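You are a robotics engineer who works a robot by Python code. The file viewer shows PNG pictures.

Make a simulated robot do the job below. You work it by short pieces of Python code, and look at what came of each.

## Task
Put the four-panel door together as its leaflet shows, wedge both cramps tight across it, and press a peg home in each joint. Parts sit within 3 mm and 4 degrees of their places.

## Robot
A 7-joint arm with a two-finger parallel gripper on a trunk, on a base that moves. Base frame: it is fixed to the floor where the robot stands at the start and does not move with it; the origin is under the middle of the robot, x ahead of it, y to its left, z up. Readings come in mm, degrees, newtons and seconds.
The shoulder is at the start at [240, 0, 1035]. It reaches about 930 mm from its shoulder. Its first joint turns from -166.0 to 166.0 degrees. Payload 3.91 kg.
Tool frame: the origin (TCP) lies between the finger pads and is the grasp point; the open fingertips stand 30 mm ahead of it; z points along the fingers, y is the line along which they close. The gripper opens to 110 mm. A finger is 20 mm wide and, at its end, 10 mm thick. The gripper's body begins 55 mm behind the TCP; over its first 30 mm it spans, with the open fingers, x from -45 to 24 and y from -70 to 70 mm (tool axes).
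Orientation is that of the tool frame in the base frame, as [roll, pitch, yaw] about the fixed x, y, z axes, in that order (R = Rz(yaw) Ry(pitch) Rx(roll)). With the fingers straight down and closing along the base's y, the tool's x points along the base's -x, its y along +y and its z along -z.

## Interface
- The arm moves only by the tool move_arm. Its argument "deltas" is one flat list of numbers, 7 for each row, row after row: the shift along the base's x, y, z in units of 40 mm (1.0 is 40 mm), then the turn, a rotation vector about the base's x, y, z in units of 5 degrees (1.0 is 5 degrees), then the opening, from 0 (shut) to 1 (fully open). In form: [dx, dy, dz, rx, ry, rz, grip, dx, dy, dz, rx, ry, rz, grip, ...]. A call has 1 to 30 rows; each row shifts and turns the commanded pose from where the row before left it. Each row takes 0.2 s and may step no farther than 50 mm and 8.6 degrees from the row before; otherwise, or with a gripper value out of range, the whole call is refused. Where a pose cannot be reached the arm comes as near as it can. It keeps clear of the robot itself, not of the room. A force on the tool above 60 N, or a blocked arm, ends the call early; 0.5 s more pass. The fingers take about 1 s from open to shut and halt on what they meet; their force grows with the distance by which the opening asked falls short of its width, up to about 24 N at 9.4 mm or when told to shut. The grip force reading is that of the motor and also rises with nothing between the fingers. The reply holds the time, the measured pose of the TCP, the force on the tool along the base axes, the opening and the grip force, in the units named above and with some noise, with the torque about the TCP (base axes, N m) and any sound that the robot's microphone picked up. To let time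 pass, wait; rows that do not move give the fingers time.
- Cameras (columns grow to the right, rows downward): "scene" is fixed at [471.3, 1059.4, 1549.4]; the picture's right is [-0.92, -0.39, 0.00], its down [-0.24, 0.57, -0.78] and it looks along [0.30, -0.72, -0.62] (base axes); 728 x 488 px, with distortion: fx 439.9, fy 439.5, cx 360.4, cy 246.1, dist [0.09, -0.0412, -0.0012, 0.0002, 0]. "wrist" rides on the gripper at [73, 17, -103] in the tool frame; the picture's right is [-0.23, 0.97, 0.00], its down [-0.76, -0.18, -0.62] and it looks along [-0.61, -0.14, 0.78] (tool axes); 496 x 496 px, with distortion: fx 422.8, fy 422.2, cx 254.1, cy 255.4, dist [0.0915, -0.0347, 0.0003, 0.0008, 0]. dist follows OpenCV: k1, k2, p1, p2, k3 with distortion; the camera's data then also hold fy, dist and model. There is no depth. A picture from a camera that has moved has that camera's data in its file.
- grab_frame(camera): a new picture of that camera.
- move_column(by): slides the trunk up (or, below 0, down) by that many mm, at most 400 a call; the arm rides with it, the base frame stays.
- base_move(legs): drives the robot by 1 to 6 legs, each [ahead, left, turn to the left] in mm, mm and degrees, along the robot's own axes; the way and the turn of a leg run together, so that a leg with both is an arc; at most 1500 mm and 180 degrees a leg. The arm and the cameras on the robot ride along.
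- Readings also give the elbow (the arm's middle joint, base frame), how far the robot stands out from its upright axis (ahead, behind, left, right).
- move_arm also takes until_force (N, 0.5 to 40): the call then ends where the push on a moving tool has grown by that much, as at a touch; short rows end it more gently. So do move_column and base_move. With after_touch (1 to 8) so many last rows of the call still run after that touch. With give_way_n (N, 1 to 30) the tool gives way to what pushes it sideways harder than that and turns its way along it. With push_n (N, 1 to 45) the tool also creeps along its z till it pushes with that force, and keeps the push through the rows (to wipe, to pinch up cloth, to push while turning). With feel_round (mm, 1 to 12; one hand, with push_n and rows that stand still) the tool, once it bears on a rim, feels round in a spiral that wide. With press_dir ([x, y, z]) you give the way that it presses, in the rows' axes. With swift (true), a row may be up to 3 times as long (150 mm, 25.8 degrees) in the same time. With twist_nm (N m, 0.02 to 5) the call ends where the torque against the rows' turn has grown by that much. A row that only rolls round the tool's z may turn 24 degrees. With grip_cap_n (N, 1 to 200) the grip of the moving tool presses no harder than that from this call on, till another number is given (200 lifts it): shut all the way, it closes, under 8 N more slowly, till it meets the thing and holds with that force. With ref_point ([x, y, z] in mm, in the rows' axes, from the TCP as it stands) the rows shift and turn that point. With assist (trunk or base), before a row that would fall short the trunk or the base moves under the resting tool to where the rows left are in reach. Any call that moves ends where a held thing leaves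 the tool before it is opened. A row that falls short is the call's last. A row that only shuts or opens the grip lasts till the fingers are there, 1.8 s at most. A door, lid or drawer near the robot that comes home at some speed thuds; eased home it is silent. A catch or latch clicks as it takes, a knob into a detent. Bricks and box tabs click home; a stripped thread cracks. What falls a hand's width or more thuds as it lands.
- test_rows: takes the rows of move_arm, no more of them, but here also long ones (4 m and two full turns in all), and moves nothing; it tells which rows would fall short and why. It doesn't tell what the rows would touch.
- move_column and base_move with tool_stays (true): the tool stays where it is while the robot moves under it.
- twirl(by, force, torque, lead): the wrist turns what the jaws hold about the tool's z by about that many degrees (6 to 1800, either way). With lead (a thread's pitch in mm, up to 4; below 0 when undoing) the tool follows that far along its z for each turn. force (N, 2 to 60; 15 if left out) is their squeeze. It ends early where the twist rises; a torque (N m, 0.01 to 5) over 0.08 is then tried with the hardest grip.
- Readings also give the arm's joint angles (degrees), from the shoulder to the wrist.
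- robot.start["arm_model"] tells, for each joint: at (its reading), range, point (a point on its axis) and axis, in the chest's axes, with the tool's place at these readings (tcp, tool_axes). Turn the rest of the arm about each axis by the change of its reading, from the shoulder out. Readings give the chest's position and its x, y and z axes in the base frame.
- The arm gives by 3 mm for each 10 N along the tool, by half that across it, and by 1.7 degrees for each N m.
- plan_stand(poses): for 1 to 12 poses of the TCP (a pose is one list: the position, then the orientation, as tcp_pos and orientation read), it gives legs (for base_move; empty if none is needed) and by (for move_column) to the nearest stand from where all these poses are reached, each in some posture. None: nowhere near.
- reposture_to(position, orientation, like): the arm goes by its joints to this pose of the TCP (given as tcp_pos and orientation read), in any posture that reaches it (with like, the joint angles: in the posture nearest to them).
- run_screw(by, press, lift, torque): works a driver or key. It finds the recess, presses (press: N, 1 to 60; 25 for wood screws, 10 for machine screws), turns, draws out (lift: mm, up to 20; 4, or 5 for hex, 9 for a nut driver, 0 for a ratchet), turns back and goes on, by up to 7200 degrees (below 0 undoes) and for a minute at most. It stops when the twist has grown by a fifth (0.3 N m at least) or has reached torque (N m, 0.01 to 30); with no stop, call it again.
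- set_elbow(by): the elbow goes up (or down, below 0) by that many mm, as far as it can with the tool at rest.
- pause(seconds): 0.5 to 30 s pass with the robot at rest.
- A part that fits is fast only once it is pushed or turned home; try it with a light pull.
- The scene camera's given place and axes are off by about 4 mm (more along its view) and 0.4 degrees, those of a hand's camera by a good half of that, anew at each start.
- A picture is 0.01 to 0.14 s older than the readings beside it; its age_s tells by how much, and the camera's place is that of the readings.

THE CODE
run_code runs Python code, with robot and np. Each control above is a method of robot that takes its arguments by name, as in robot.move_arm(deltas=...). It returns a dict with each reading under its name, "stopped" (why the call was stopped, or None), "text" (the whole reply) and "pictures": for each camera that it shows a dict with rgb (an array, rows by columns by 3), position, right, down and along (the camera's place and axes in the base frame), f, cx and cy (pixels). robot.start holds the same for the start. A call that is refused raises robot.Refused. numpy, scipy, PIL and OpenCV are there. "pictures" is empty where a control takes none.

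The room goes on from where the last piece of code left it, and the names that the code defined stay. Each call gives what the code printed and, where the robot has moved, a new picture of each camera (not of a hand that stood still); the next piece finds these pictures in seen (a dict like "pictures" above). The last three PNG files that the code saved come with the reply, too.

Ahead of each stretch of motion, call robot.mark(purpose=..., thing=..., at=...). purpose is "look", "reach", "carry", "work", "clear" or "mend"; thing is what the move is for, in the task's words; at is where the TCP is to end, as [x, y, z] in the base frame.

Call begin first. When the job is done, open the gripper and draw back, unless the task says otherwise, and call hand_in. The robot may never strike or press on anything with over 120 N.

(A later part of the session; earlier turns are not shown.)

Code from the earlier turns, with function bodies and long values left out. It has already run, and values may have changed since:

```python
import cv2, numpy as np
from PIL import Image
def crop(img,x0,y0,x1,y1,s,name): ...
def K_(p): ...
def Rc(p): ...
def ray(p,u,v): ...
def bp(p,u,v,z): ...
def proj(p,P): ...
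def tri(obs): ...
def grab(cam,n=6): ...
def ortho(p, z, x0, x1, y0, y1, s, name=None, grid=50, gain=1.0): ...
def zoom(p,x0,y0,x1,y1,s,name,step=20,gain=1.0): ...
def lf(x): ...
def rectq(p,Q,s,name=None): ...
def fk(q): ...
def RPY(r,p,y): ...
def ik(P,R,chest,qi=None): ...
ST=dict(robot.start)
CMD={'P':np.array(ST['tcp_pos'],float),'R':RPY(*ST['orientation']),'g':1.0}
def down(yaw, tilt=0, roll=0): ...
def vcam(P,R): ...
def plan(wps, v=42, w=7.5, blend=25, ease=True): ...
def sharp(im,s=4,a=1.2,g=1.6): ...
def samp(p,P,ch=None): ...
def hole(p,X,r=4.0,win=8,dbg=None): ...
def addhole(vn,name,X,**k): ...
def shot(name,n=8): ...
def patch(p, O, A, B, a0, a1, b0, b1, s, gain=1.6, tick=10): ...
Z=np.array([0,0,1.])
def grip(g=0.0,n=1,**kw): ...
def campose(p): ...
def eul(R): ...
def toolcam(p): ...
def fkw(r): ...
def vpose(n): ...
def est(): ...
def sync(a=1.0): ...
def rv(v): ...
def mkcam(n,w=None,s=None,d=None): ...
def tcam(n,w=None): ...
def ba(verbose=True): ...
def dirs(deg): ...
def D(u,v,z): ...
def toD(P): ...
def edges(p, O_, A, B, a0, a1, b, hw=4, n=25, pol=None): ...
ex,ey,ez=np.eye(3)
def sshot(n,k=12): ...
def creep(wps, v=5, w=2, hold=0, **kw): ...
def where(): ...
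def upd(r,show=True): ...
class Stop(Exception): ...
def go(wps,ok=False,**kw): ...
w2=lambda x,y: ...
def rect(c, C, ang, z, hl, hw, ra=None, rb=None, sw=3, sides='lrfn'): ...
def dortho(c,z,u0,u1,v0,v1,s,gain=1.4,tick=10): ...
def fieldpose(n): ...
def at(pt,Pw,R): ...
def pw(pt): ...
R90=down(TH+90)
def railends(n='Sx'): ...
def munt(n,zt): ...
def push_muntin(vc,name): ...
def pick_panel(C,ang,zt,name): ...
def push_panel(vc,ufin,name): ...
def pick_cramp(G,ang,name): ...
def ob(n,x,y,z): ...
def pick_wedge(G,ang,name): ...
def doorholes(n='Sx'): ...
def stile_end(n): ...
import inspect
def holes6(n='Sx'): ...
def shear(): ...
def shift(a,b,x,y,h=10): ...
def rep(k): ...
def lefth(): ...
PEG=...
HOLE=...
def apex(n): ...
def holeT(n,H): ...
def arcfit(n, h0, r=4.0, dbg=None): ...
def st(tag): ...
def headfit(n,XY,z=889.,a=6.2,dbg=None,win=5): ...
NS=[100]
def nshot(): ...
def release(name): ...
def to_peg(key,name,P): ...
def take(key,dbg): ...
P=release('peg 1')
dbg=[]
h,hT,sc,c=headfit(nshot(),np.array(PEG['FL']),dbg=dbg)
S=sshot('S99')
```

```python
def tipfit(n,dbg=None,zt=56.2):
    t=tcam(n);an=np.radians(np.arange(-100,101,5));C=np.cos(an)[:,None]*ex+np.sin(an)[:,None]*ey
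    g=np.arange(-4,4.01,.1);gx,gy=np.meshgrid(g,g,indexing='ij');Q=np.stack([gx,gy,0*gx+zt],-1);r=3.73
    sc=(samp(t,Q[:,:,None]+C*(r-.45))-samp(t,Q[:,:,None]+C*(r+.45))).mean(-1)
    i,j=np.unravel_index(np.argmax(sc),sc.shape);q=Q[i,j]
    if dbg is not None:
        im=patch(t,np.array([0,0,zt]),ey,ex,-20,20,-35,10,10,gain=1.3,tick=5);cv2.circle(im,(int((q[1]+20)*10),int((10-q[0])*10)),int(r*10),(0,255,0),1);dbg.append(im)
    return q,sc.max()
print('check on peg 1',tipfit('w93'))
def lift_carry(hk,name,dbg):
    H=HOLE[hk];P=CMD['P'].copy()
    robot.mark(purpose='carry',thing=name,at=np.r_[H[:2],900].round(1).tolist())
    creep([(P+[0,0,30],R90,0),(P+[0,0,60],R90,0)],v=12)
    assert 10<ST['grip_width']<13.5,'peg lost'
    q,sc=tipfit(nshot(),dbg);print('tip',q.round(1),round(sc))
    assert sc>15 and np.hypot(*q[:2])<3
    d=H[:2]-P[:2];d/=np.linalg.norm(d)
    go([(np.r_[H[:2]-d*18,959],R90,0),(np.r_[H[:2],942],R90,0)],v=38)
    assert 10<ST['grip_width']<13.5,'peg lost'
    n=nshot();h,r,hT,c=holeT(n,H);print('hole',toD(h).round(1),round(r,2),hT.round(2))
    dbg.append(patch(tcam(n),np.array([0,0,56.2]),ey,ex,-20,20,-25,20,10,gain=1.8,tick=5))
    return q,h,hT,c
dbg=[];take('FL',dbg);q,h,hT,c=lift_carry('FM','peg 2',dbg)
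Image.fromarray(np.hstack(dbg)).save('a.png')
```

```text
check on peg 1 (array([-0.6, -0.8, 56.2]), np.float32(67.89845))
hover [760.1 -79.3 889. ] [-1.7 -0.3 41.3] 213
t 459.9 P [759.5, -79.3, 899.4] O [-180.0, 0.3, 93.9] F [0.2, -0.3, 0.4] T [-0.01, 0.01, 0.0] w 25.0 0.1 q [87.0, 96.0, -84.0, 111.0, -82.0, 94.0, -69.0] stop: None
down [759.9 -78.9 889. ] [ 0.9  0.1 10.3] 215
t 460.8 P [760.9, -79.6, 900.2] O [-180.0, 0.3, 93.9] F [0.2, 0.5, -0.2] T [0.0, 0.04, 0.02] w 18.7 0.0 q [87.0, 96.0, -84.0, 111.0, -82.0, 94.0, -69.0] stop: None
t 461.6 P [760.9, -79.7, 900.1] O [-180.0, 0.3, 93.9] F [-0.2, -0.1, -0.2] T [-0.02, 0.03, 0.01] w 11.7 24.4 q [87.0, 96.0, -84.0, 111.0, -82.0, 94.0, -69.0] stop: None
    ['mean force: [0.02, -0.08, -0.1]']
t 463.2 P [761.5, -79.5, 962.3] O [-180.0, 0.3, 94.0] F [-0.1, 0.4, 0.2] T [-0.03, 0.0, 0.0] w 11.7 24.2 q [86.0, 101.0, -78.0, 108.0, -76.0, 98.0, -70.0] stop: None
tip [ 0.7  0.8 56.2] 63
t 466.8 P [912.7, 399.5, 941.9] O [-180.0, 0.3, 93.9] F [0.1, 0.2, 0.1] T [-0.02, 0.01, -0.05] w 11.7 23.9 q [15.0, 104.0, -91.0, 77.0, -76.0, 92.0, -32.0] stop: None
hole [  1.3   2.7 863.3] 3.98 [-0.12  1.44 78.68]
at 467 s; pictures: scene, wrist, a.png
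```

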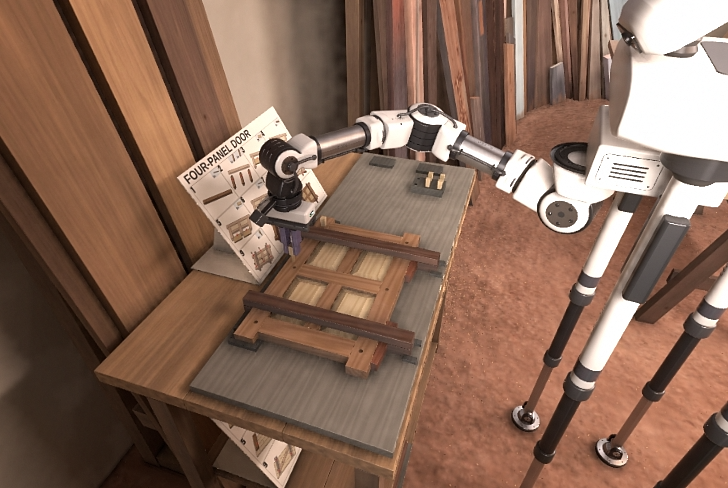

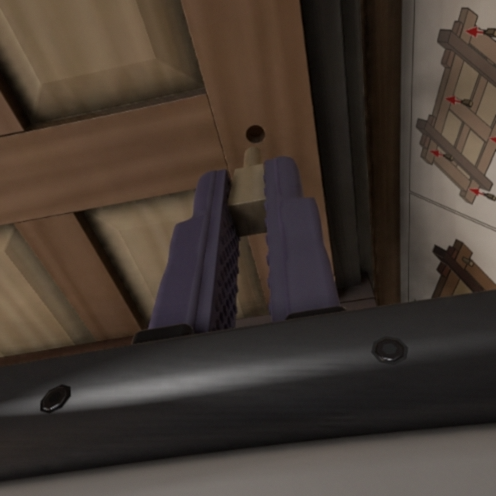

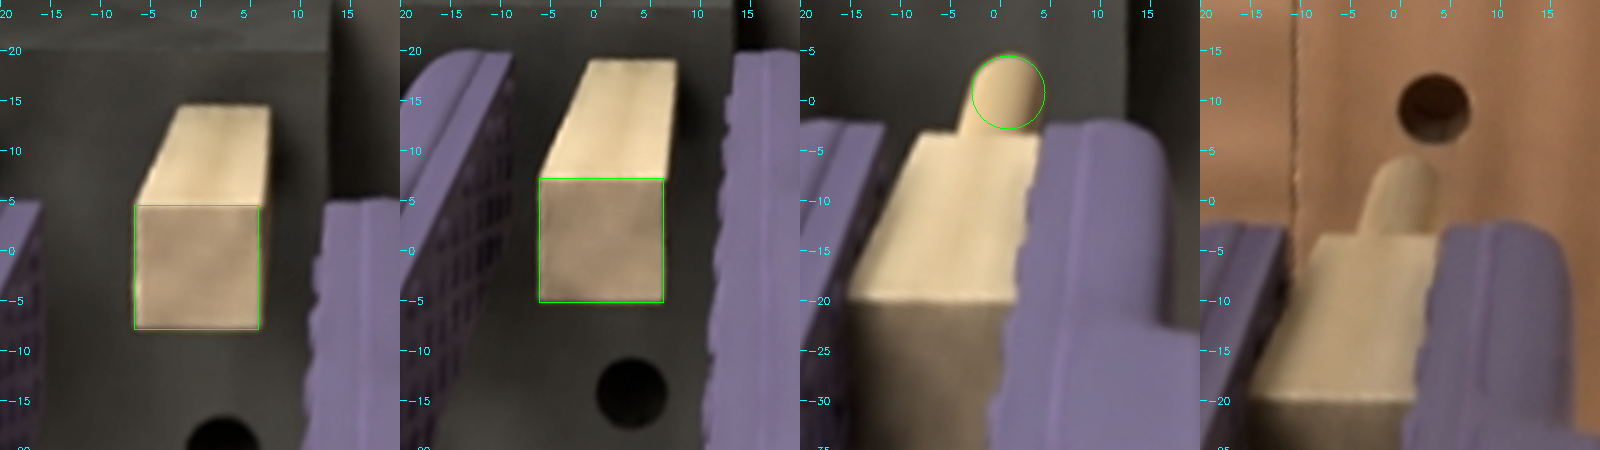

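```python
def insert(hk,name,q,h,hT,c,dbg):
    H=HOLE[hk]
    d=c['R']@(hT-q);P2=CMD['P']+np.r_[d[:2],0];P2[2]=928.5
    creep([(P2,R90,0)],v=5)
    n=nshot();h2,hT2,sc,c=arcfit(n,h);t=tcam(n)
    # the tip again, now against the dark hole
    an=np.radians(np.arange(-50,51,5));C=np.cos(an)[:,None]*ex+np.sin(an)[:,None]*ey
    g=np.arange(-1.5,1.51,.1);gx,gy=np.meshgrid(g,g,indexing='ij');Q=q+np.stack([gx,gy,0*gx],-1)
    s2=(samp(t,Q[:,:,None]+C*3.28)-samp(t,Q[:,:,None]+C*4.18)).mean(-1);i,j=np.unravel_index(np.argmax(s2),s2.shape);q2=Q[i,j]
    im=patch(t,np.array([0,0,hT2[2]]),ey,ex,-10,10,-12.5,10,20,gain=2,tick=2);cv2.circle(im,(int((hT2[1]+10)*20),int((10-hT2[0])*20)),80,(0,255,0),1);dbg.append(im)
    qq=(q+q2)/2 if s2.max()>10 else q
    d=c['R']@(hT2-qq);print('low: hole',hT2.round(2),round(sc),'tip',q2.round(2),round(s2.max()),'corr',d.round(2))
    assert sc>10 and np.hypot(*d[:2])<2.5
    P3=CMD['P']+np.r_[d[:2],0]
    robot.mark(purpose='work',thing=name,at=np.r_[H[:2],899].round(1).tolist())
    r=creep([(np.r_[P3[:2],924.5],R90,0),(np.r_[P3[:2],911],R90,0)],v=3.5,until_force=6);st('entry')
    if est()[0][2]>915: print('on the rim');return False
    r=creep([(np.r_[CMD['P'][:2],888],R90,0)],v=3,hold=2);st('press');snap='snap' in ST['text'];zs=est()[0][2]
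    if not snap: print('no snap');return False
    r=creep([(np.r_[CMD['P'][:2],zs+3.5],R90,0)],v=5,hold=2);st('pull')
    return ST['ft_force'][2]<-2 and est()[0][2]<zs+2.2
dbg=[];ok=insert('FM','peg 2',q,h,hT,c,dbg);print(ok)
Image.fromarray(np.hstack(dbg)).save('a.png')
```

```text
t 467.8 P [912.4, 398.4, 928.6] O [-180.0, 0.2, 93.9] F [0.0, 0.7, 1.0] T [0.02, -0.02, 0.01] w 11.7 24.0 q [16.0, 104.0, -92.0, 78.0, -77.0, 91.0, -32.0] stop: None
low: hole [ 1.62  1.33 65.69] 40 tip [ 0.7  0.8 56.2] 32 corr [ 0.46  0.91 -9.5 ]
t 469.3 P [912.7, 397.5, 914.0] O [179.7, 0.0, 93.9] F [1.1, -0.5, 5.9] T [-0.01, -0.04, 0.01] w 11.7 23.6 q [16.0, 102.0, -92.0, 78.0, -78.0, 90.0, -32.0] stop: None
entry [-5.000e-01  1.200e+00  9.145e+02] cmd z 911.0 F [1.1, -0.5, 5.9] w 11.7 []
t 471.4 P [913.0, 398.3, 898.8] O [179.7, 0.0, 93.9] F [1.9, -0.5, 19.7] T [-0.01, -0.01, 0.01] w 11.7 24.1 q [16.0, 101.0, -94.0, 79.0, -79.0, 89.0, -32.0] stop: None
    ['mean force: [1.3, -0.49, 20.36]', 'heard: snap']
press [3.000e-01 1.900e+00 8.992e+02] cmd z 888.0 F [1.9, -0.5, 19.7] w 11.7 []
t 472.5 P [913.4, 398.4, 898.9] O [-180.0, 0.1, 94.0] F [-0.6, 1.4, -6.8] T [0.08, 0.05, -0.02] w 11.7 24.4 q [16.0, 101.0, -93.0, 78.0, -78.0, 89.0, -32.0] stop: None
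    ['mean force: [-0.02, 0.84, -6.39]']
pull [4.000e-01 2.400e+00 8.993e+02] cmd z 902.7 F [-0.6, 1.4, -6.8] w 11.7 []
True
at 473 s; pictures: scene, wrist, a.png
```

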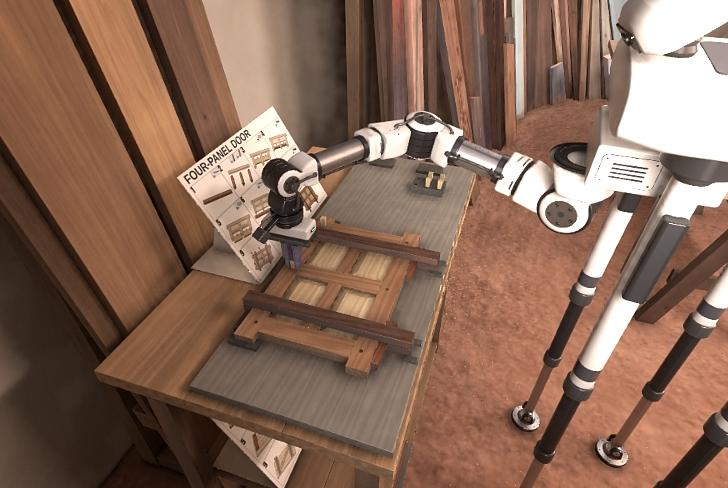

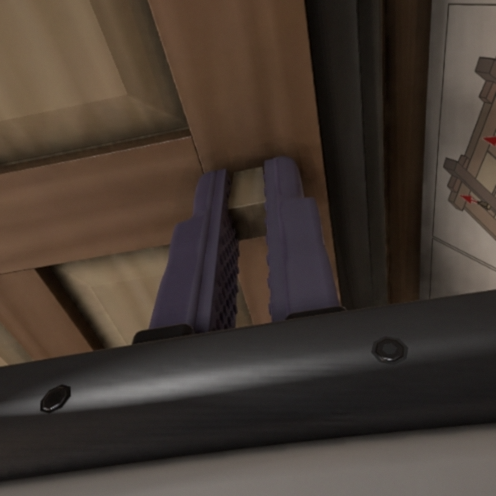

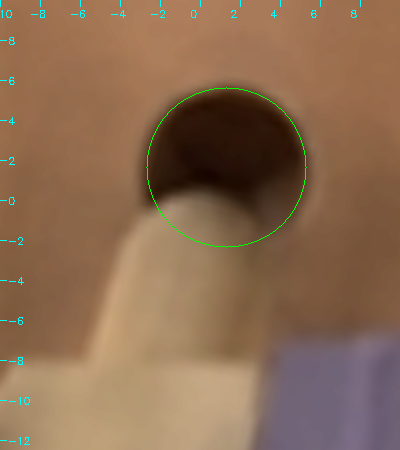

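```python
P=release('peg 2');to_peg('ML','peg 3',P)
dbg=[];take('ML',dbg);q,h,hT,c=lift_carry('FL','peg 3',dbg)
Image.fromarray(np.hstack(dbg)).save('a.png')
```

```text
t 474.1 P [913.4, 398.5, 899.0] O [-180.0, 0.1, 93.9] F [-0.5, 0.1, 0.4] T [0.01, 0.01, 0.02] w 24.5 0.1 q [16.0, 101.0, -93.0, 78.0, -78.0, 89.0, -32.0] stop: None
    ['mean force: [-0.1, -0.28, -0.29]']
t 477.7 P [725.4, -82.9, 929.4] O [179.9, 0.1, 93.9] F [0.3, -0.7, -0.4] T [0.03, 0.02, -0.02] w 24.5 0.1 q [92.0, 99.0, -80.0, 116.0, -78.0, 95.0, -70.0] stop: None
hover [724.8 -81.1 889. ] [ 1.8 -0.  40.4] 208
t 479.0 P [722.7, -79.9, 897.2] O [-180.0, 0.2, 93.9] F [-0.1, -0.4, -0.3] T [-0.01, 0.01, 0.0] w 24.5 0.1 q [93.0, 97.0, -83.0, 117.0, -81.0, 93.0, -69.0] stop: None
down [724.4 -80.4 889. ] [-0.2  1.9  8.7] 230
t 479.9 P [724.3, -79.7, 899.4] O [-180.0, 0.2, 93.9] F [0.0, 0.5, 0.0] T [-0.05, 0.01, 0.0] w 18.7 0.1 q [92.0, 97.0, -83.0, 117.0, -81.0, 93.0, -69.0] stop: None
t 480.7 P [724.2, -79.7, 899.4] O [-180.0, 0.2, 93.9] F [-0.1, -0.1, 0.1] T [0.04, 0.01, -0.02] w 11.8 24.2 q [92.0, 97.0, -83.0, 117.0, -81.0, 93.0, -69.0] stop: None
    ['mean force: [-0.17, -0.03, -0.05]']
t 482.3 P [727.2, -79.2, 960.9] O [-180.0, 0.2, 93.9] F [0.4, -0.4, -0.3] T [0.0, 0.0, 0.01] w 11.8 23.9 q [92.0, 101.0, -77.0, 114.0, -75.0, 97.0, -70.0] stop: None
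tip [-1.1 -0.1 56.2] 74
t 487.0 P [901.5, 576.3, 940.0] O [179.9, 0.2, 93.9] F [0.6, 0.1, -0.1] T [0.0, -0.04, 0.01] w 11.8 24.4 q [-14.0, 103.0, -97.0, 47.0, -76.0, 94.0, -33.0] stop: None
hole [  1.6 182.  863.3] 3.96 [ 2.1   1.94 76.85]
at 487 s; pictures: scene, wrist, a.png
```

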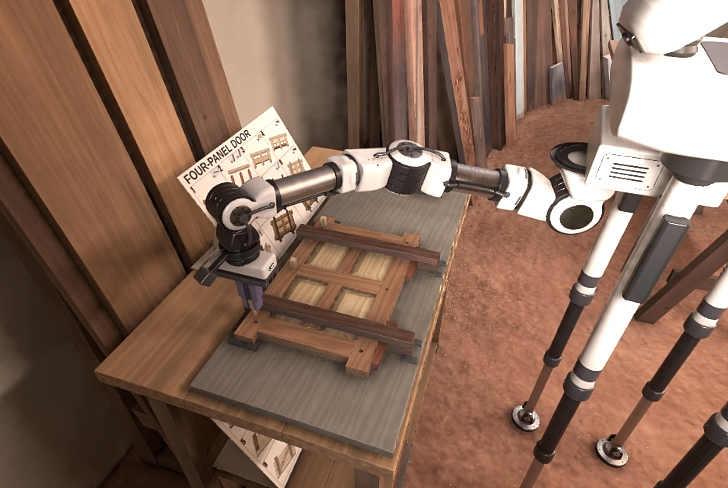

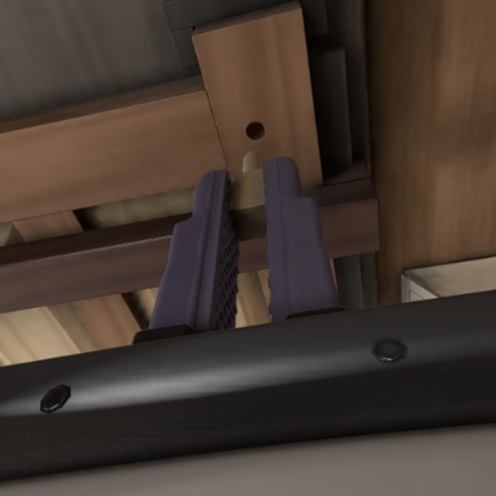

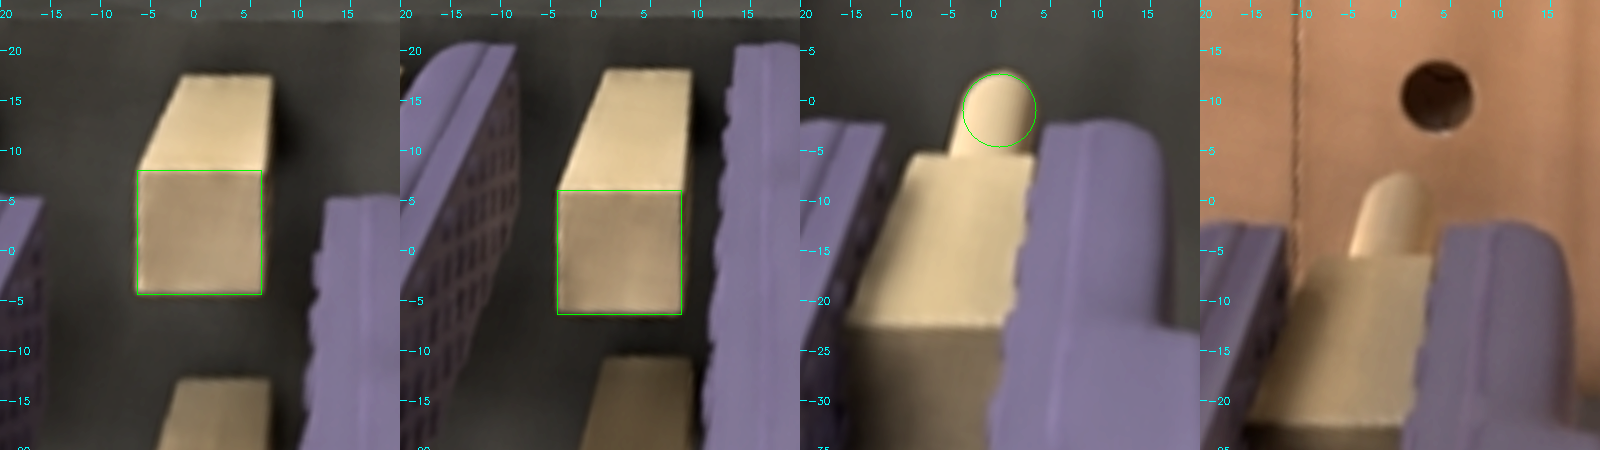

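```python
q=np.array([-.85,-.05,55.6]);dbg=[];ok=insert('FL','peg 3',q,h,hT,c,dbg);print(ok)
Image.fromarray(np.hstack(dbg)).save('a.png')
```

```text
t 488.2 P [902.7, 581.5, 930.1] O [179.9, 0.2, 93.9] F [-0.6, -0.3, 0.2] T [-0.02, -0.01, -0.01] w 11.8 23.8 q [-15.0, 102.0, -98.0, 46.0, -76.0, 93.0, -33.0] stop: None
low: hole [-2.83 -0.22 66.03] 53 tip [-8.50e-01  5.00e-02  5.56e+01] 43 corr [ -0.1   -2.03 -10.42]
t 490.3 P [901.9, 579.4, 913.1] O [179.9, 0.1, 93.9] F [0.7, -0.3, 2.3] T [0.01, -0.02, 0.01] w 11.8 24.1 q [-14.0, 101.0, -98.0, 48.0, -77.0, 92.0, -32.0] stop: stopped in row 6: the force on the tool changed by as much as was asked; the commanded pose now lies on the row's line, as far along as the tool got
entry [5.000e-01 1.834e+02 9.128e+02] cmd z 912.8 F [0.7, -0.3, 2.3] w 11.8 []
t 492.5 P [901.7, 578.2, 898.0] O [179.4, -0.3, 93.3] F [2.3, 1.0, 21.0] T [0.0, -0.06, -0.04] w 11.8 23.9 q [-14.0, 100.0, -98.0, 50.0, -78.0, 90.0, -31.0] stop: None
    ['mean force: [2.96, 0.23, 20.21]', 'heard: snap']
press [  0.  181.7 898.1] cmd z 888.0 F [2.3, 1.0, 21.0] w 11.8 []
t 493.6 P [901.7, 577.3, 897.9] O [179.9, -0.2, 93.4] F [0.0, 2.3, -4.3] T [0.08, 0.01, 0.01] w 11.8 24.0 q [-14.0, 100.0, -98.0, 49.0, -77.0, 90.0, -31.0] stop: None
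    ['mean force: [-0.29, 2.14, -3.22]']
pull [2.000e-01 1.815e+02 8.978e+02] cmd z 901.6 F [0.0, 2.3, -4.3] w 11.8 []
True
at 494 s; pictures: scene, wrist, a.png
```

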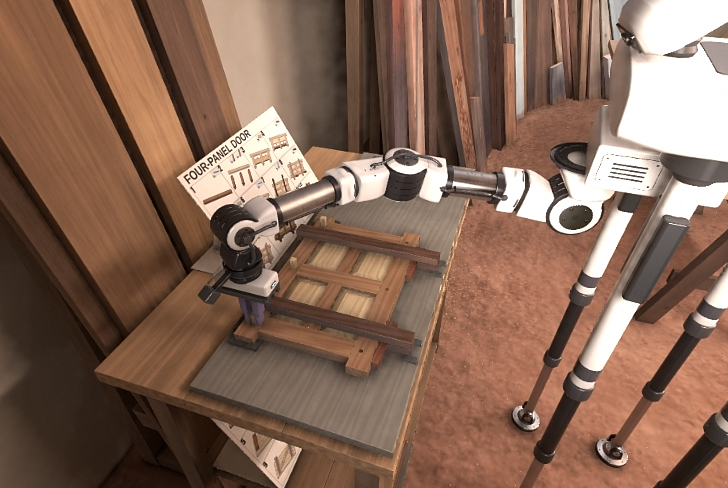

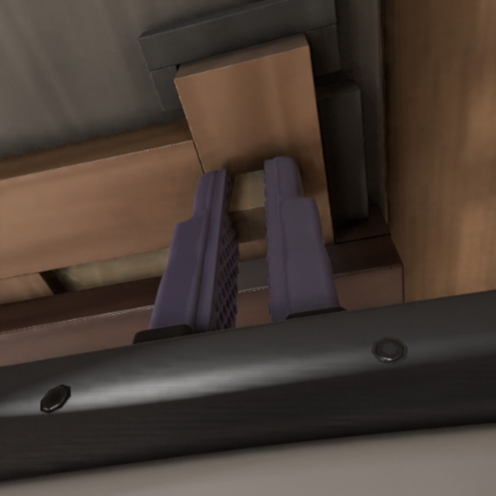

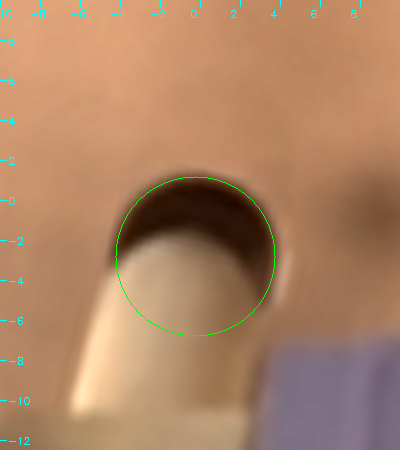

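```python
P=release('peg 3');to_peg('NL','peg 4',P)
dbg=[];take('NL',dbg);zgr=est()[0][2];q,h,hT,c=lift_carry('NL','peg 4',dbg);print(zgr)
Image.fromarray(np.hstack(dbg)).save('a.png')
```

```text
t 494.8 P [901.9, 577.2, 898.1] O [179.9, -0.1, 93.4] F [-0.2, -0.3, 0.4] T [-0.01, 0.0, -0.01] w 24.6 0.2 q [-14.0, 100.0, -98.0, 49.0, -77.0, 90.0, -31.0] stop: None
    ['mean force: [-0.41, 0.65, -0.19]']
t 499.3 P [689.8, -81.9, 928.9] O [179.9, -0.2, 93.4] F [0.1, 0.3, 0.0] T [0.06, 0.01, 0.0] w 24.6 0.0 q [98.0, 99.0, -79.0, 121.0, -77.0, 95.0, -70.0] stop: None
hover [688.8 -81.4 889. ] [ 0.8 -1.1 39.3] 193
t 500.6 P [688.1, -81.5, 897.7] O [-180.0, -0.1, 93.4] F [-0.4, -0.3, 0.1] T [0.04, -0.01, 0.01] w 24.6 0.0 q [98.0, 96.0, -82.0, 122.0, -80.0, 93.0, -69.0] stop: None
down [688.5 -83.2 889. ] [-1.   0.   9.4] 181
t 501.3 P [687.7, -82.7, 897.5] O [-180.0, -0.1, 93.4] F [0.4, 0.5, 0.3] T [0.02, 0.01, 0.02] w 18.7 0.0 q [98.0, 96.0, -83.0, 122.0, -80.0, 93.0, -69.0] stop: None
t 502.1 P [688.8, -84.1, 899.0] O [-180.0, -0.1, 93.4] F [0.6, 0.3, -0.2] T [0.01, 0.0, 0.01] w 11.6 24.1 q [98.0, 97.0, -82.0, 122.0, -80.0, 93.0, -69.0] stop: None
    ['mean force: [0.07, -0.03, 0.11]']
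t 503.7 P [690.2, -83.1, 959.6] O [179.9, -0.1, 93.4] F [-0.6, -0.3, 0.6] T [-0.02, 0.02, 0.01] w 11.6 24.2 q [98.0, 101.0, -76.0, 119.0, -73.0, 97.0, -70.0] stop: None
tip [-0.7  0.1 56.2] 69
t 508.0 P [676.7, 562.0, 939.0] O [179.9, -0.1, 93.4] F [-0.3, 0.6, 0.3] T [0.04, -0.01, -0.01] w 11.6 24.1 q [-2.0, 107.0, -88.0, 99.0, -73.0, 89.0, 7.0] stop: None
hole [-226.8  182.4  863.3] 3.96 [ 1.54 -1.25 76.38]
898.9620387125892
at 508 s; pictures: scene, wrist, a.png
```

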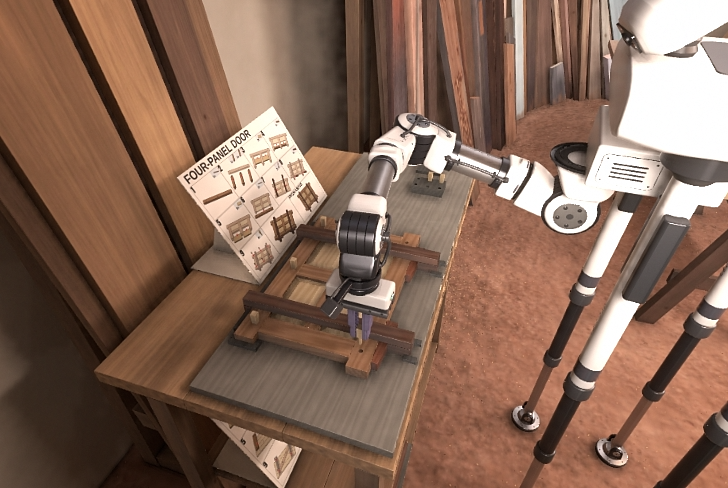

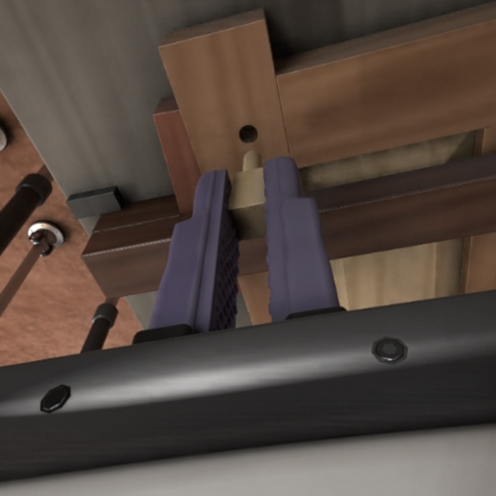

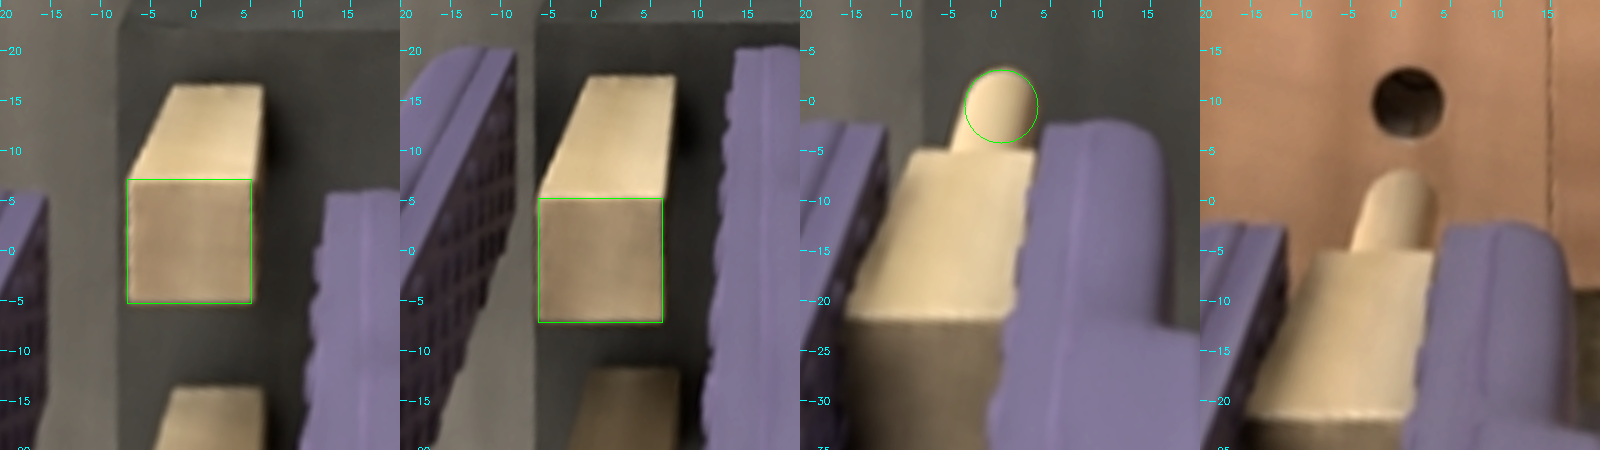

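```python
def adjq(q,zgr):
    zt=56.2+(zgr-899.7);k=(zt+103)/(56.2+103);return np.array([73+(q[0]-73)*k,17+(q[1]-17)*k,zt])
dbg=[];ok=insert('NL','peg 4',adjq(q,zgr),h,hT,c,dbg);print(ok)
Image.fromarray(np.hstack(dbg)).save('a.png')
```

```text
t 509.0 P [675.0, 563.5, 924.7] O [-180.0, -0.1, 93.4] F [-0.1, -0.3, -0.6] T [0.0, 0.01, 0.0] w 11.6 24.0 q [-2.0, 106.0, -89.0, 100.0, -74.0, 88.0, 8.0] stop: None
low: hole [ 0.51  0.4  62.27] 51 tip [-0.46  0.18 55.46] 41 corr [ 0.17  0.94 -6.81]
t 511.0 P [675.2, 565.7, 913.0] O [179.7, 0.1, 93.3] F [1.6, 0.1, 1.1] T [-0.02, -0.04, 0.01] w 11.6 23.5 q [-2.0, 105.0, -90.0, 100.0, -76.0, 87.0, 8.0] stop: stopped in row 6: the force on the tool changed by as much as was asked; the commanded pose now lies on the row's line, as far along as the tool got
entry [-226.7  184.5  912.5] cmd z 912.5 F [1.6, 0.1, 1.1] w 11.6 []
t 513.3 P [674.8, 565.7, 896.6] O [-179.9, -0.4, 93.4] F [0.7, -1.3, 18.6] T [0.02, 0.0, 0.04] w 11.6 23.9 q [-2.0, 104.0, -92.0, 100.0, -77.0, 86.0, 8.0] stop: None
    ['mean force: [1.44, -0.99, 18.56]', 'heard: snap']
press [-227.1  184.3  896.6] cmd z 888.0 F [0.7, -1.3, 18.6] w 11.6 []
t 514.4 P [675.5, 564.4, 896.4] O [-179.6, -0.1, 93.4] F [-1.5, 1.4, -6.6] T [0.13, 0.02, 0.02] w 11.6 24.2 q [-2.0, 104.0, -91.0, 100.0, -76.0, 86.0, 8.0] stop: None
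    ['mean force: [-0.52, 1.89, -6.01]']
pull [-226.4  183.5  896.9] cmd z 900.1 F [-1.5, 1.4, -6.6] w 11.6 []
True
at 514 s; pictures: scene, wrist, a.png
```

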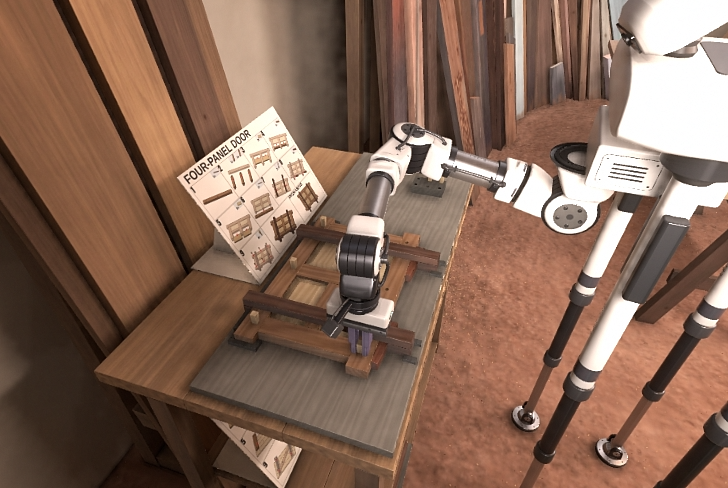

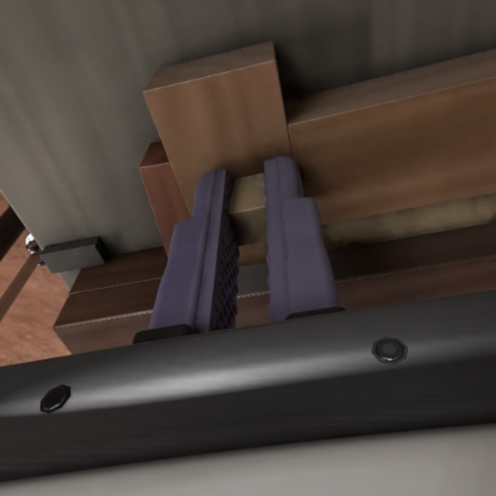

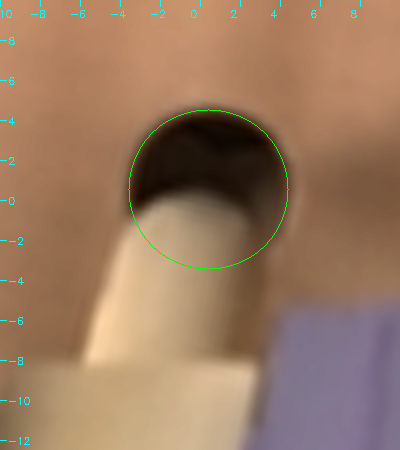

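```python
P=release('peg 4');to_peg('MR','peg 5',P)
dbg=[];take('MR',dbg);zgr=est()[0][2];q,h,hT,c=lift_carry('NM','peg 5',dbg);print(zgr)
Image.fromarray(np.hstack(dbg)).save('a.png')
```

```text
t 516.0 P [675.6, 564.3, 896.1] O [-179.6, -0.2, 93.4] F [-1.3, -0.2, -0.2] T [-0.02, 0.0, 0.0] w 24.6 0.1 q [-2.0, 104.0, -91.0, 100.0, -77.0, 86.0, 8.0] stop: None
    ['mean force: [-0.26, -0.3, -0.37]']
t 520.5 P [727.2, -116.8, 928.5] O [-179.8, -0.2, 93.8] F [0.6, 0.0, 0.3] T [-0.03, 0.0, 0.02] w 24.6 0.1 q [93.0, 97.0, -80.0, 111.0, -79.0, 97.0, -75.0] stop: None
hover [ 727.3 -117.4  889. ] [-0.2  0.3 39.8] 186
t 521.7 P [725.8, -118.0, 900.2] O [-179.8, -0.2, 93.8] F [-0.2, 0.5, 0.7] T [0.03, -0.01, 0.01] w 24.6 0.1 q [94.0, 95.0, -83.0, 112.0, -82.0, 95.0, -75.0] stop: None
down [ 726.1 -117.2  889. ] [ 0.9  0.4 11.2] 169
t 522.4 P [726.8, -116.9, 900.9] O [-179.8, -0.2, 93.8] F [0.4, 0.5, -0.9] T [-0.01, 0.01, -0.02] w 18.7 0.0 q [93.0, 95.0, -83.0, 112.0, -82.0, 95.0, -75.0] stop: None
t 522.9 P [726.8, -116.9, 901.0] O [-179.8, -0.2, 93.8] F [0.0, -0.3, 0.7] T [0.03, -0.02, 0.01] w 11.5 23.8 q [93.0, 95.0, -83.0, 112.0, -82.0, 95.0, -75.0] stop: None
    ['mean force: [-0.14, 0.06, -0.21]']
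t 524.5 P [729.8, -116.6, 958.5] O [-179.8, -0.2, 93.8] F [-0.2, 0.2, 0.3] T [0.0, 0.01, 0.02] w 11.5 24.3 q [92.0, 100.0, -77.0, 109.0, -76.0, 99.0, -75.0] stop: None
tip [-0.4 -1.1 56.2] 74
t 528.2 P [685.4, 385.6, 940.5] O [-179.8, -0.2, 93.6] F [0.5, 0.5, -0.5] T [-0.06, -0.01, 0.03] w 11.5 24.1 q [29.0, 109.0, -82.0, 123.0, -70.0, 86.0, 1.0] stop: None
hole [-227.3    3.3  863.3] 3.96 [-1.15  1.38 77.39]
900.5826380442982
at 528 s; pictures: scene, wrist, a.png
```

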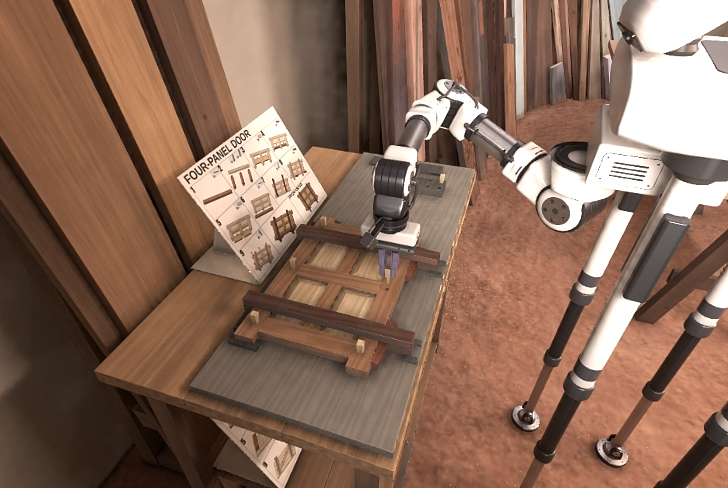

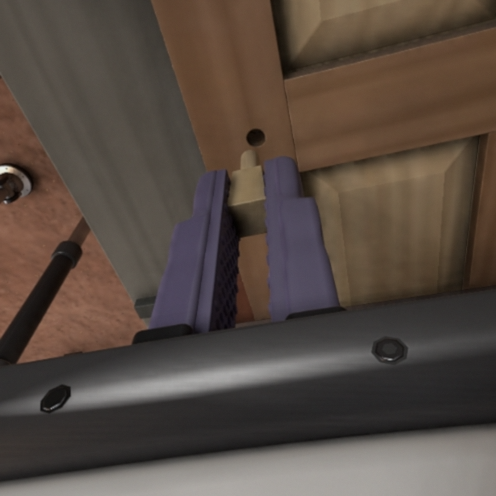

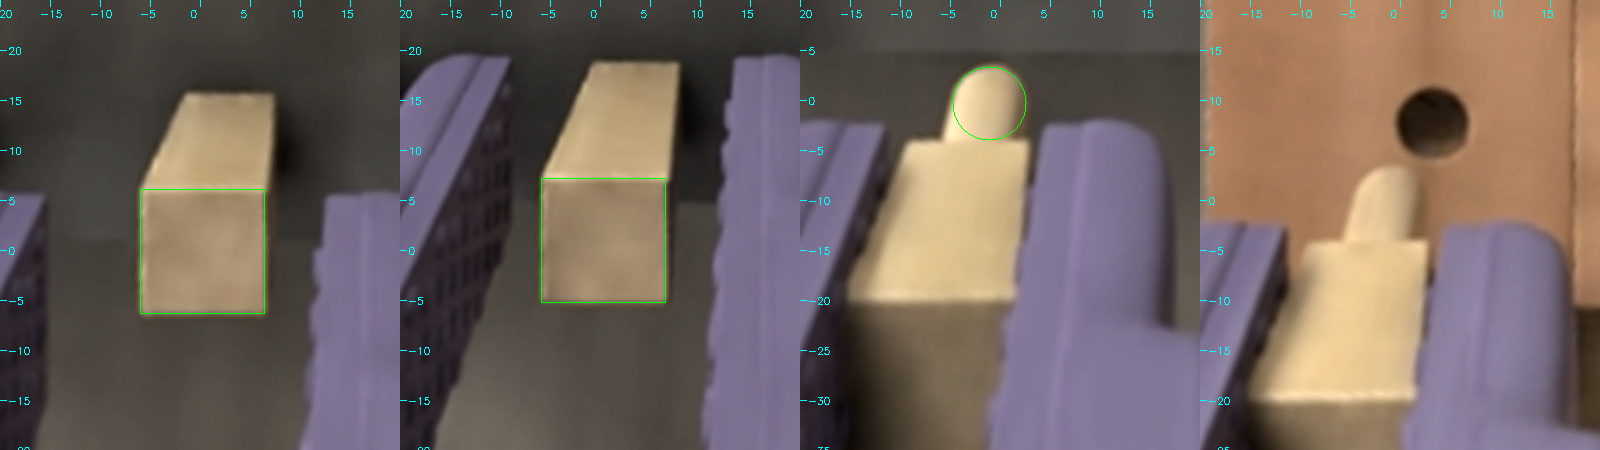

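```python
src=inspect.getsource(insert).replace('est()[0][2]>915','est()[0][2]>917.5');exec(src)
dbg=[];ok=insert('NM','peg 5',adjq(q,zgr),h,hT,c,dbg);print(ok)
Image.fromarray(np.hstack(dbg)).save('a.png')
```

```text
t 529.2 P [686.8, 386.6, 926.8] O [-179.8, -0.2, 93.7] F [-0.1, -1.1, -0.1] T [-0.01, 0.0, -0.02] w 11.5 24.0 q [28.0, 108.0, -84.0, 123.0, -72.0, 85.0, 1.0] stop: None
low: hole [-1.85 -1.   63.56] 44 tip [-0.81 -1.   57.08] 51 corr [ 0.14 -1.02 -6.48]
t 531.2 P [687.9, 385.5, 911.6] O [-179.2, 0.0, 93.8] F [-2.6, -0.9, -2.5] T [-0.03, 0.14, 0.02] w 11.5 23.9 q [28.0, 107.0, -86.0, 123.0, -73.0, 84.0, 0.0] stop: stopped in row 6: the force on the tool changed by as much as was asked; the commanded pose now lies on the row's line, as far along as the tool got
entry [-225.6    3.5  912.3] cmd z 912.3 F [-2.6, -0.9, -2.5] w 11.5 []
t 533.4 P [688.0, 385.6, 898.0] O [179.5, -0.4, 93.6] F [-6.6, -2.1, 20.0] T [-0.03, 0.27, -0.02] w 11.5 23.7 q [28.0, 106.0, -88.0, 124.0, -76.0, 83.0, 2.0] stop: None
    ['mean force: [-6.18, -2.04, 20.14]', 'heard: snap']
press [-225.4    3.5  897.9] cmd z 888.0 F [-6.6, -2.1, 20.0] w 11.5 []
t 534.5 P [689.0, 385.3, 899.1] O [179.7, -0.5, 93.7] F [-5.0, 2.4, -10.5] T [0.14, 0.17, -0.04] w 11.5 24.2 q [29.0, 106.0, -87.0, 124.0, -75.0, 83.0, 2.0] stop: None
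    ['mean force: [-4.72, 2.16, -10.71]']
pull [-224.8    3.5  899. ] cmd z 901.4 F [-5.0, 2.4, -10.5] w 11.5 []
True
at 535 s; pictures: scene, wrist, a.png
```

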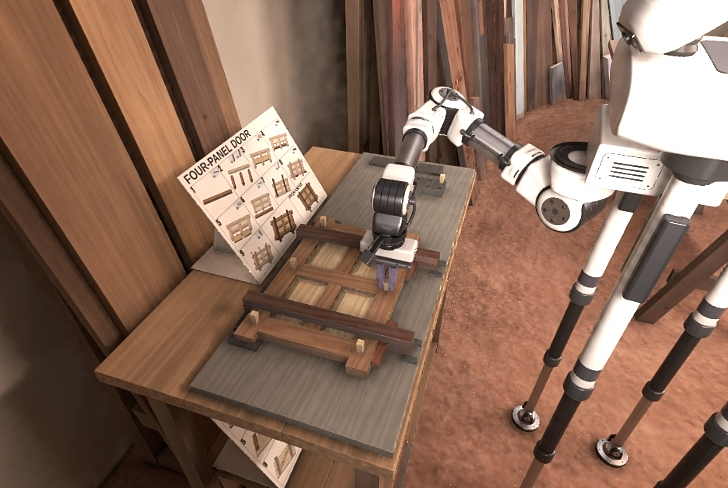

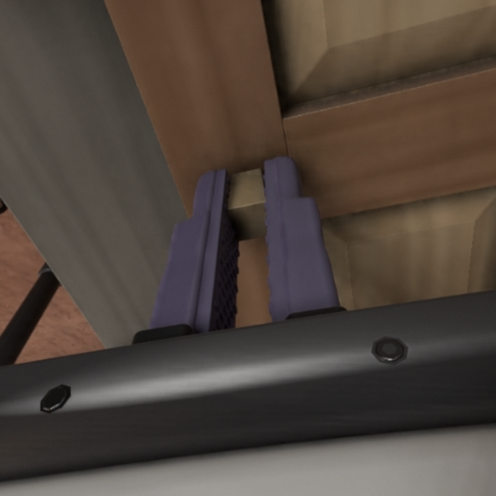

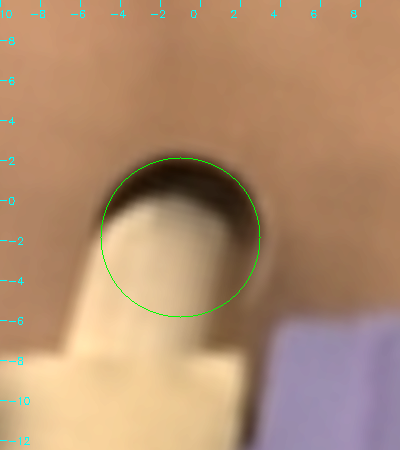

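```python
P=release('peg 5');to_peg('NR','peg 6',P)
dbg=[];take('NR',dbg);zgr=est()[0][2];q,h,hT,c=lift_carry('NR','peg 6',dbg);print(zgr)
Image.fromarray(np.hstack(dbg)).save('a.png')
```

```text
t 536.1 P [686.8, 384.3, 899.0] O [179.7, -0.5, 93.6] F [-0.2, -0.8, -0.5] T [-0.01, -0.02, 0.01] w 23.6 0.1 q [28.0, 106.0, -87.0, 124.0, -76.0, 83.0, 2.0] stop: None
    ['mean force: [-0.34, -0.1, -0.32]']
t 539.5 P [694.0, -123.6, 932.6] O [179.5, -0.3, 93.6] F [0.4, -0.7, 0.6] T [0.01, 0.0, 0.04] w 23.6 0.0 q [99.0, 95.0, -78.0, 116.0, -80.0, 98.0, -76.0] stop: None
hover [ 690.  -119.7  889. ] [ 3.5 -4.1 43.2] 164
t 540.7 P [689.4, -114.9, 900.0] O [179.5, -0.2, 93.6] F [-0.4, 0.4, -1.1] T [-0.03, 0.03, 0.0] w 23.6 0.1 q [100.0, 93.0, -81.0, 119.0, -83.0, 96.0, -74.0] stop: None
down [ 690.8 -118.8  889. ] [-3.9  1.5 11.3] 126
t 541.6 P [689.9, -118.0, 902.7] O [179.5, -0.2, 93.6] F [-0.3, 0.2, 0.0] T [0.02, -0.01, -0.02] w 18.4 0.1 q [100.0, 93.0, -81.0, 118.0, -83.0, 96.0, -75.0] stop: None
t 542.4 P [689.9, -118.1, 902.8] O [179.5, -0.2, 93.6] F [-0.2, 0.1, -0.1] T [-0.01, -0.01, -0.01] w 11.8 24.5 q [100.0, 93.0, -81.0, 118.0, -83.0, 96.0, -75.0] stop: None
    ['mean force: [-0.03, -0.15, 0.29]']
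t 544.0 P [690.6, -117.5, 962.2] O [179.5, -0.2, 93.6] F [-0.3, -0.1, -0.2] T [-0.02, -0.01, 0.01] w 11.8 23.8 q [100.0, 100.0, -76.0, 115.0, -75.0, 97.0, -76.0] stop: None
tip [ 0.5  0.4 56.2] 61
t 546.6 P [699.1, 207.1, 942.2] O [179.5, -0.2, 93.6] F [1.1, 1.0, -0.7] T [0.02, 0.02, -0.01] w 11.8 23.9 q [62.0, 109.0, -78.0, 133.0, -69.0, 86.0, -22.0] stop: None
hole [-227.3 -176.2  863.3] 3.95 [-0.81 -2.13 79.07]
902.9928495566912
at 547 s; pictures: scene, wrist, a.png
```

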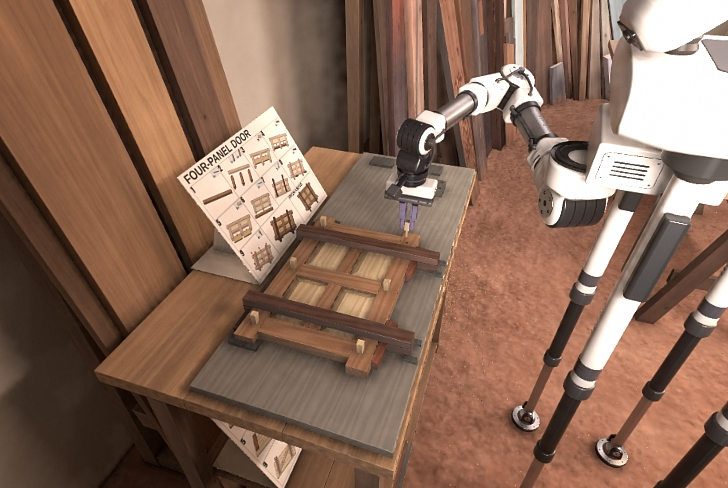

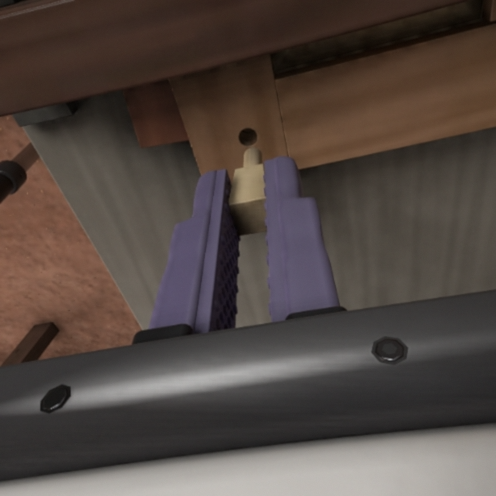

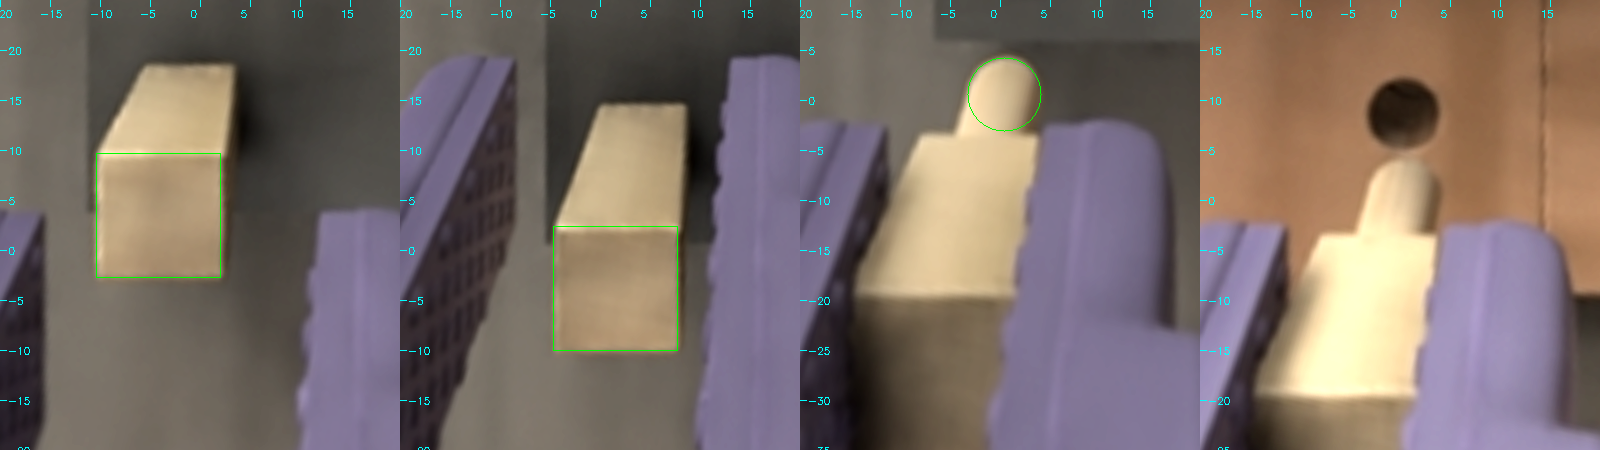

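```python
src6=src.replace('928.5','931.5').replace('924.5','927.5').replace(',911]',',914]').replace('917.5','920.5').replace(',888]',',890.5]');exec(src6)
dbg=[];ok=insert('NR','peg 6',adjq(q,zgr),h,hT,c,dbg);print(ok)
Image.fromarray(np.hstack(dbg)).save('a.png')
```

```text
t 547.5 P [694.9, 207.2, 934.0] O [179.5, -0.2, 93.6] F [-0.7, 0.3, -0.2] T [0.03, 0.0, -0.04] w 11.8 23.8 q [62.0, 108.0, -79.0, 134.0, -70.0, 85.0, -21.0] stop: None
low: hole [-1.28  1.08 70.86] 43 tip [-1.    0.16 59.49] 50 corr [  1.1   -0.19 -11.36]
t 549.1 P [697.7, 207.0, 915.7] O [179.5, -0.2, 93.6] F [-0.9, -0.6, 5.0] T [0.03, 0.03, -0.02] w 11.8 24.7 q [62.0, 107.0, -82.0, 134.0, -72.0, 84.0, -21.0] stop: None
entry [-227.3 -175.8  915.7] cmd z 914.0 F [-0.9, -0.6, 5.0] w 11.8 []
t 551.2 P [697.8, 206.2, 898.9] O [179.5, -0.2, 93.6] F [-2.7, -1.8, 20.6] T [-0.07, 0.08, -0.02] w 11.8 23.4 q [61.0, 106.0, -84.0, 135.0, -75.0, 82.0, -20.0] stop: None
    ['mean force: [-2.93, -1.23, 19.86]', 'heard: snap']
press [-226.8 -176.1  898.6] cmd z 890.5 F [-2.7, -1.8, 20.6] w 11.8 []
t 552.3 P [697.7, 207.8, 901.0] O [179.6, -0.3, 93.6] F [-0.4, 0.4, -8.7] T [0.02, 0.0, -0.01] w 11.8 24.3 q [61.0, 106.0, -84.0, 135.0, -75.0, 82.0, -20.0] stop: None
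    ['mean force: [-0.06, 0.21, -8.11]']
pull [-226.7 -175.1  900.8] cmd z 902.1 F [-0.4, 0.4, -8.7] w 11.8 []
True
at 552 s; pictures: scene, wrist, a.png
```

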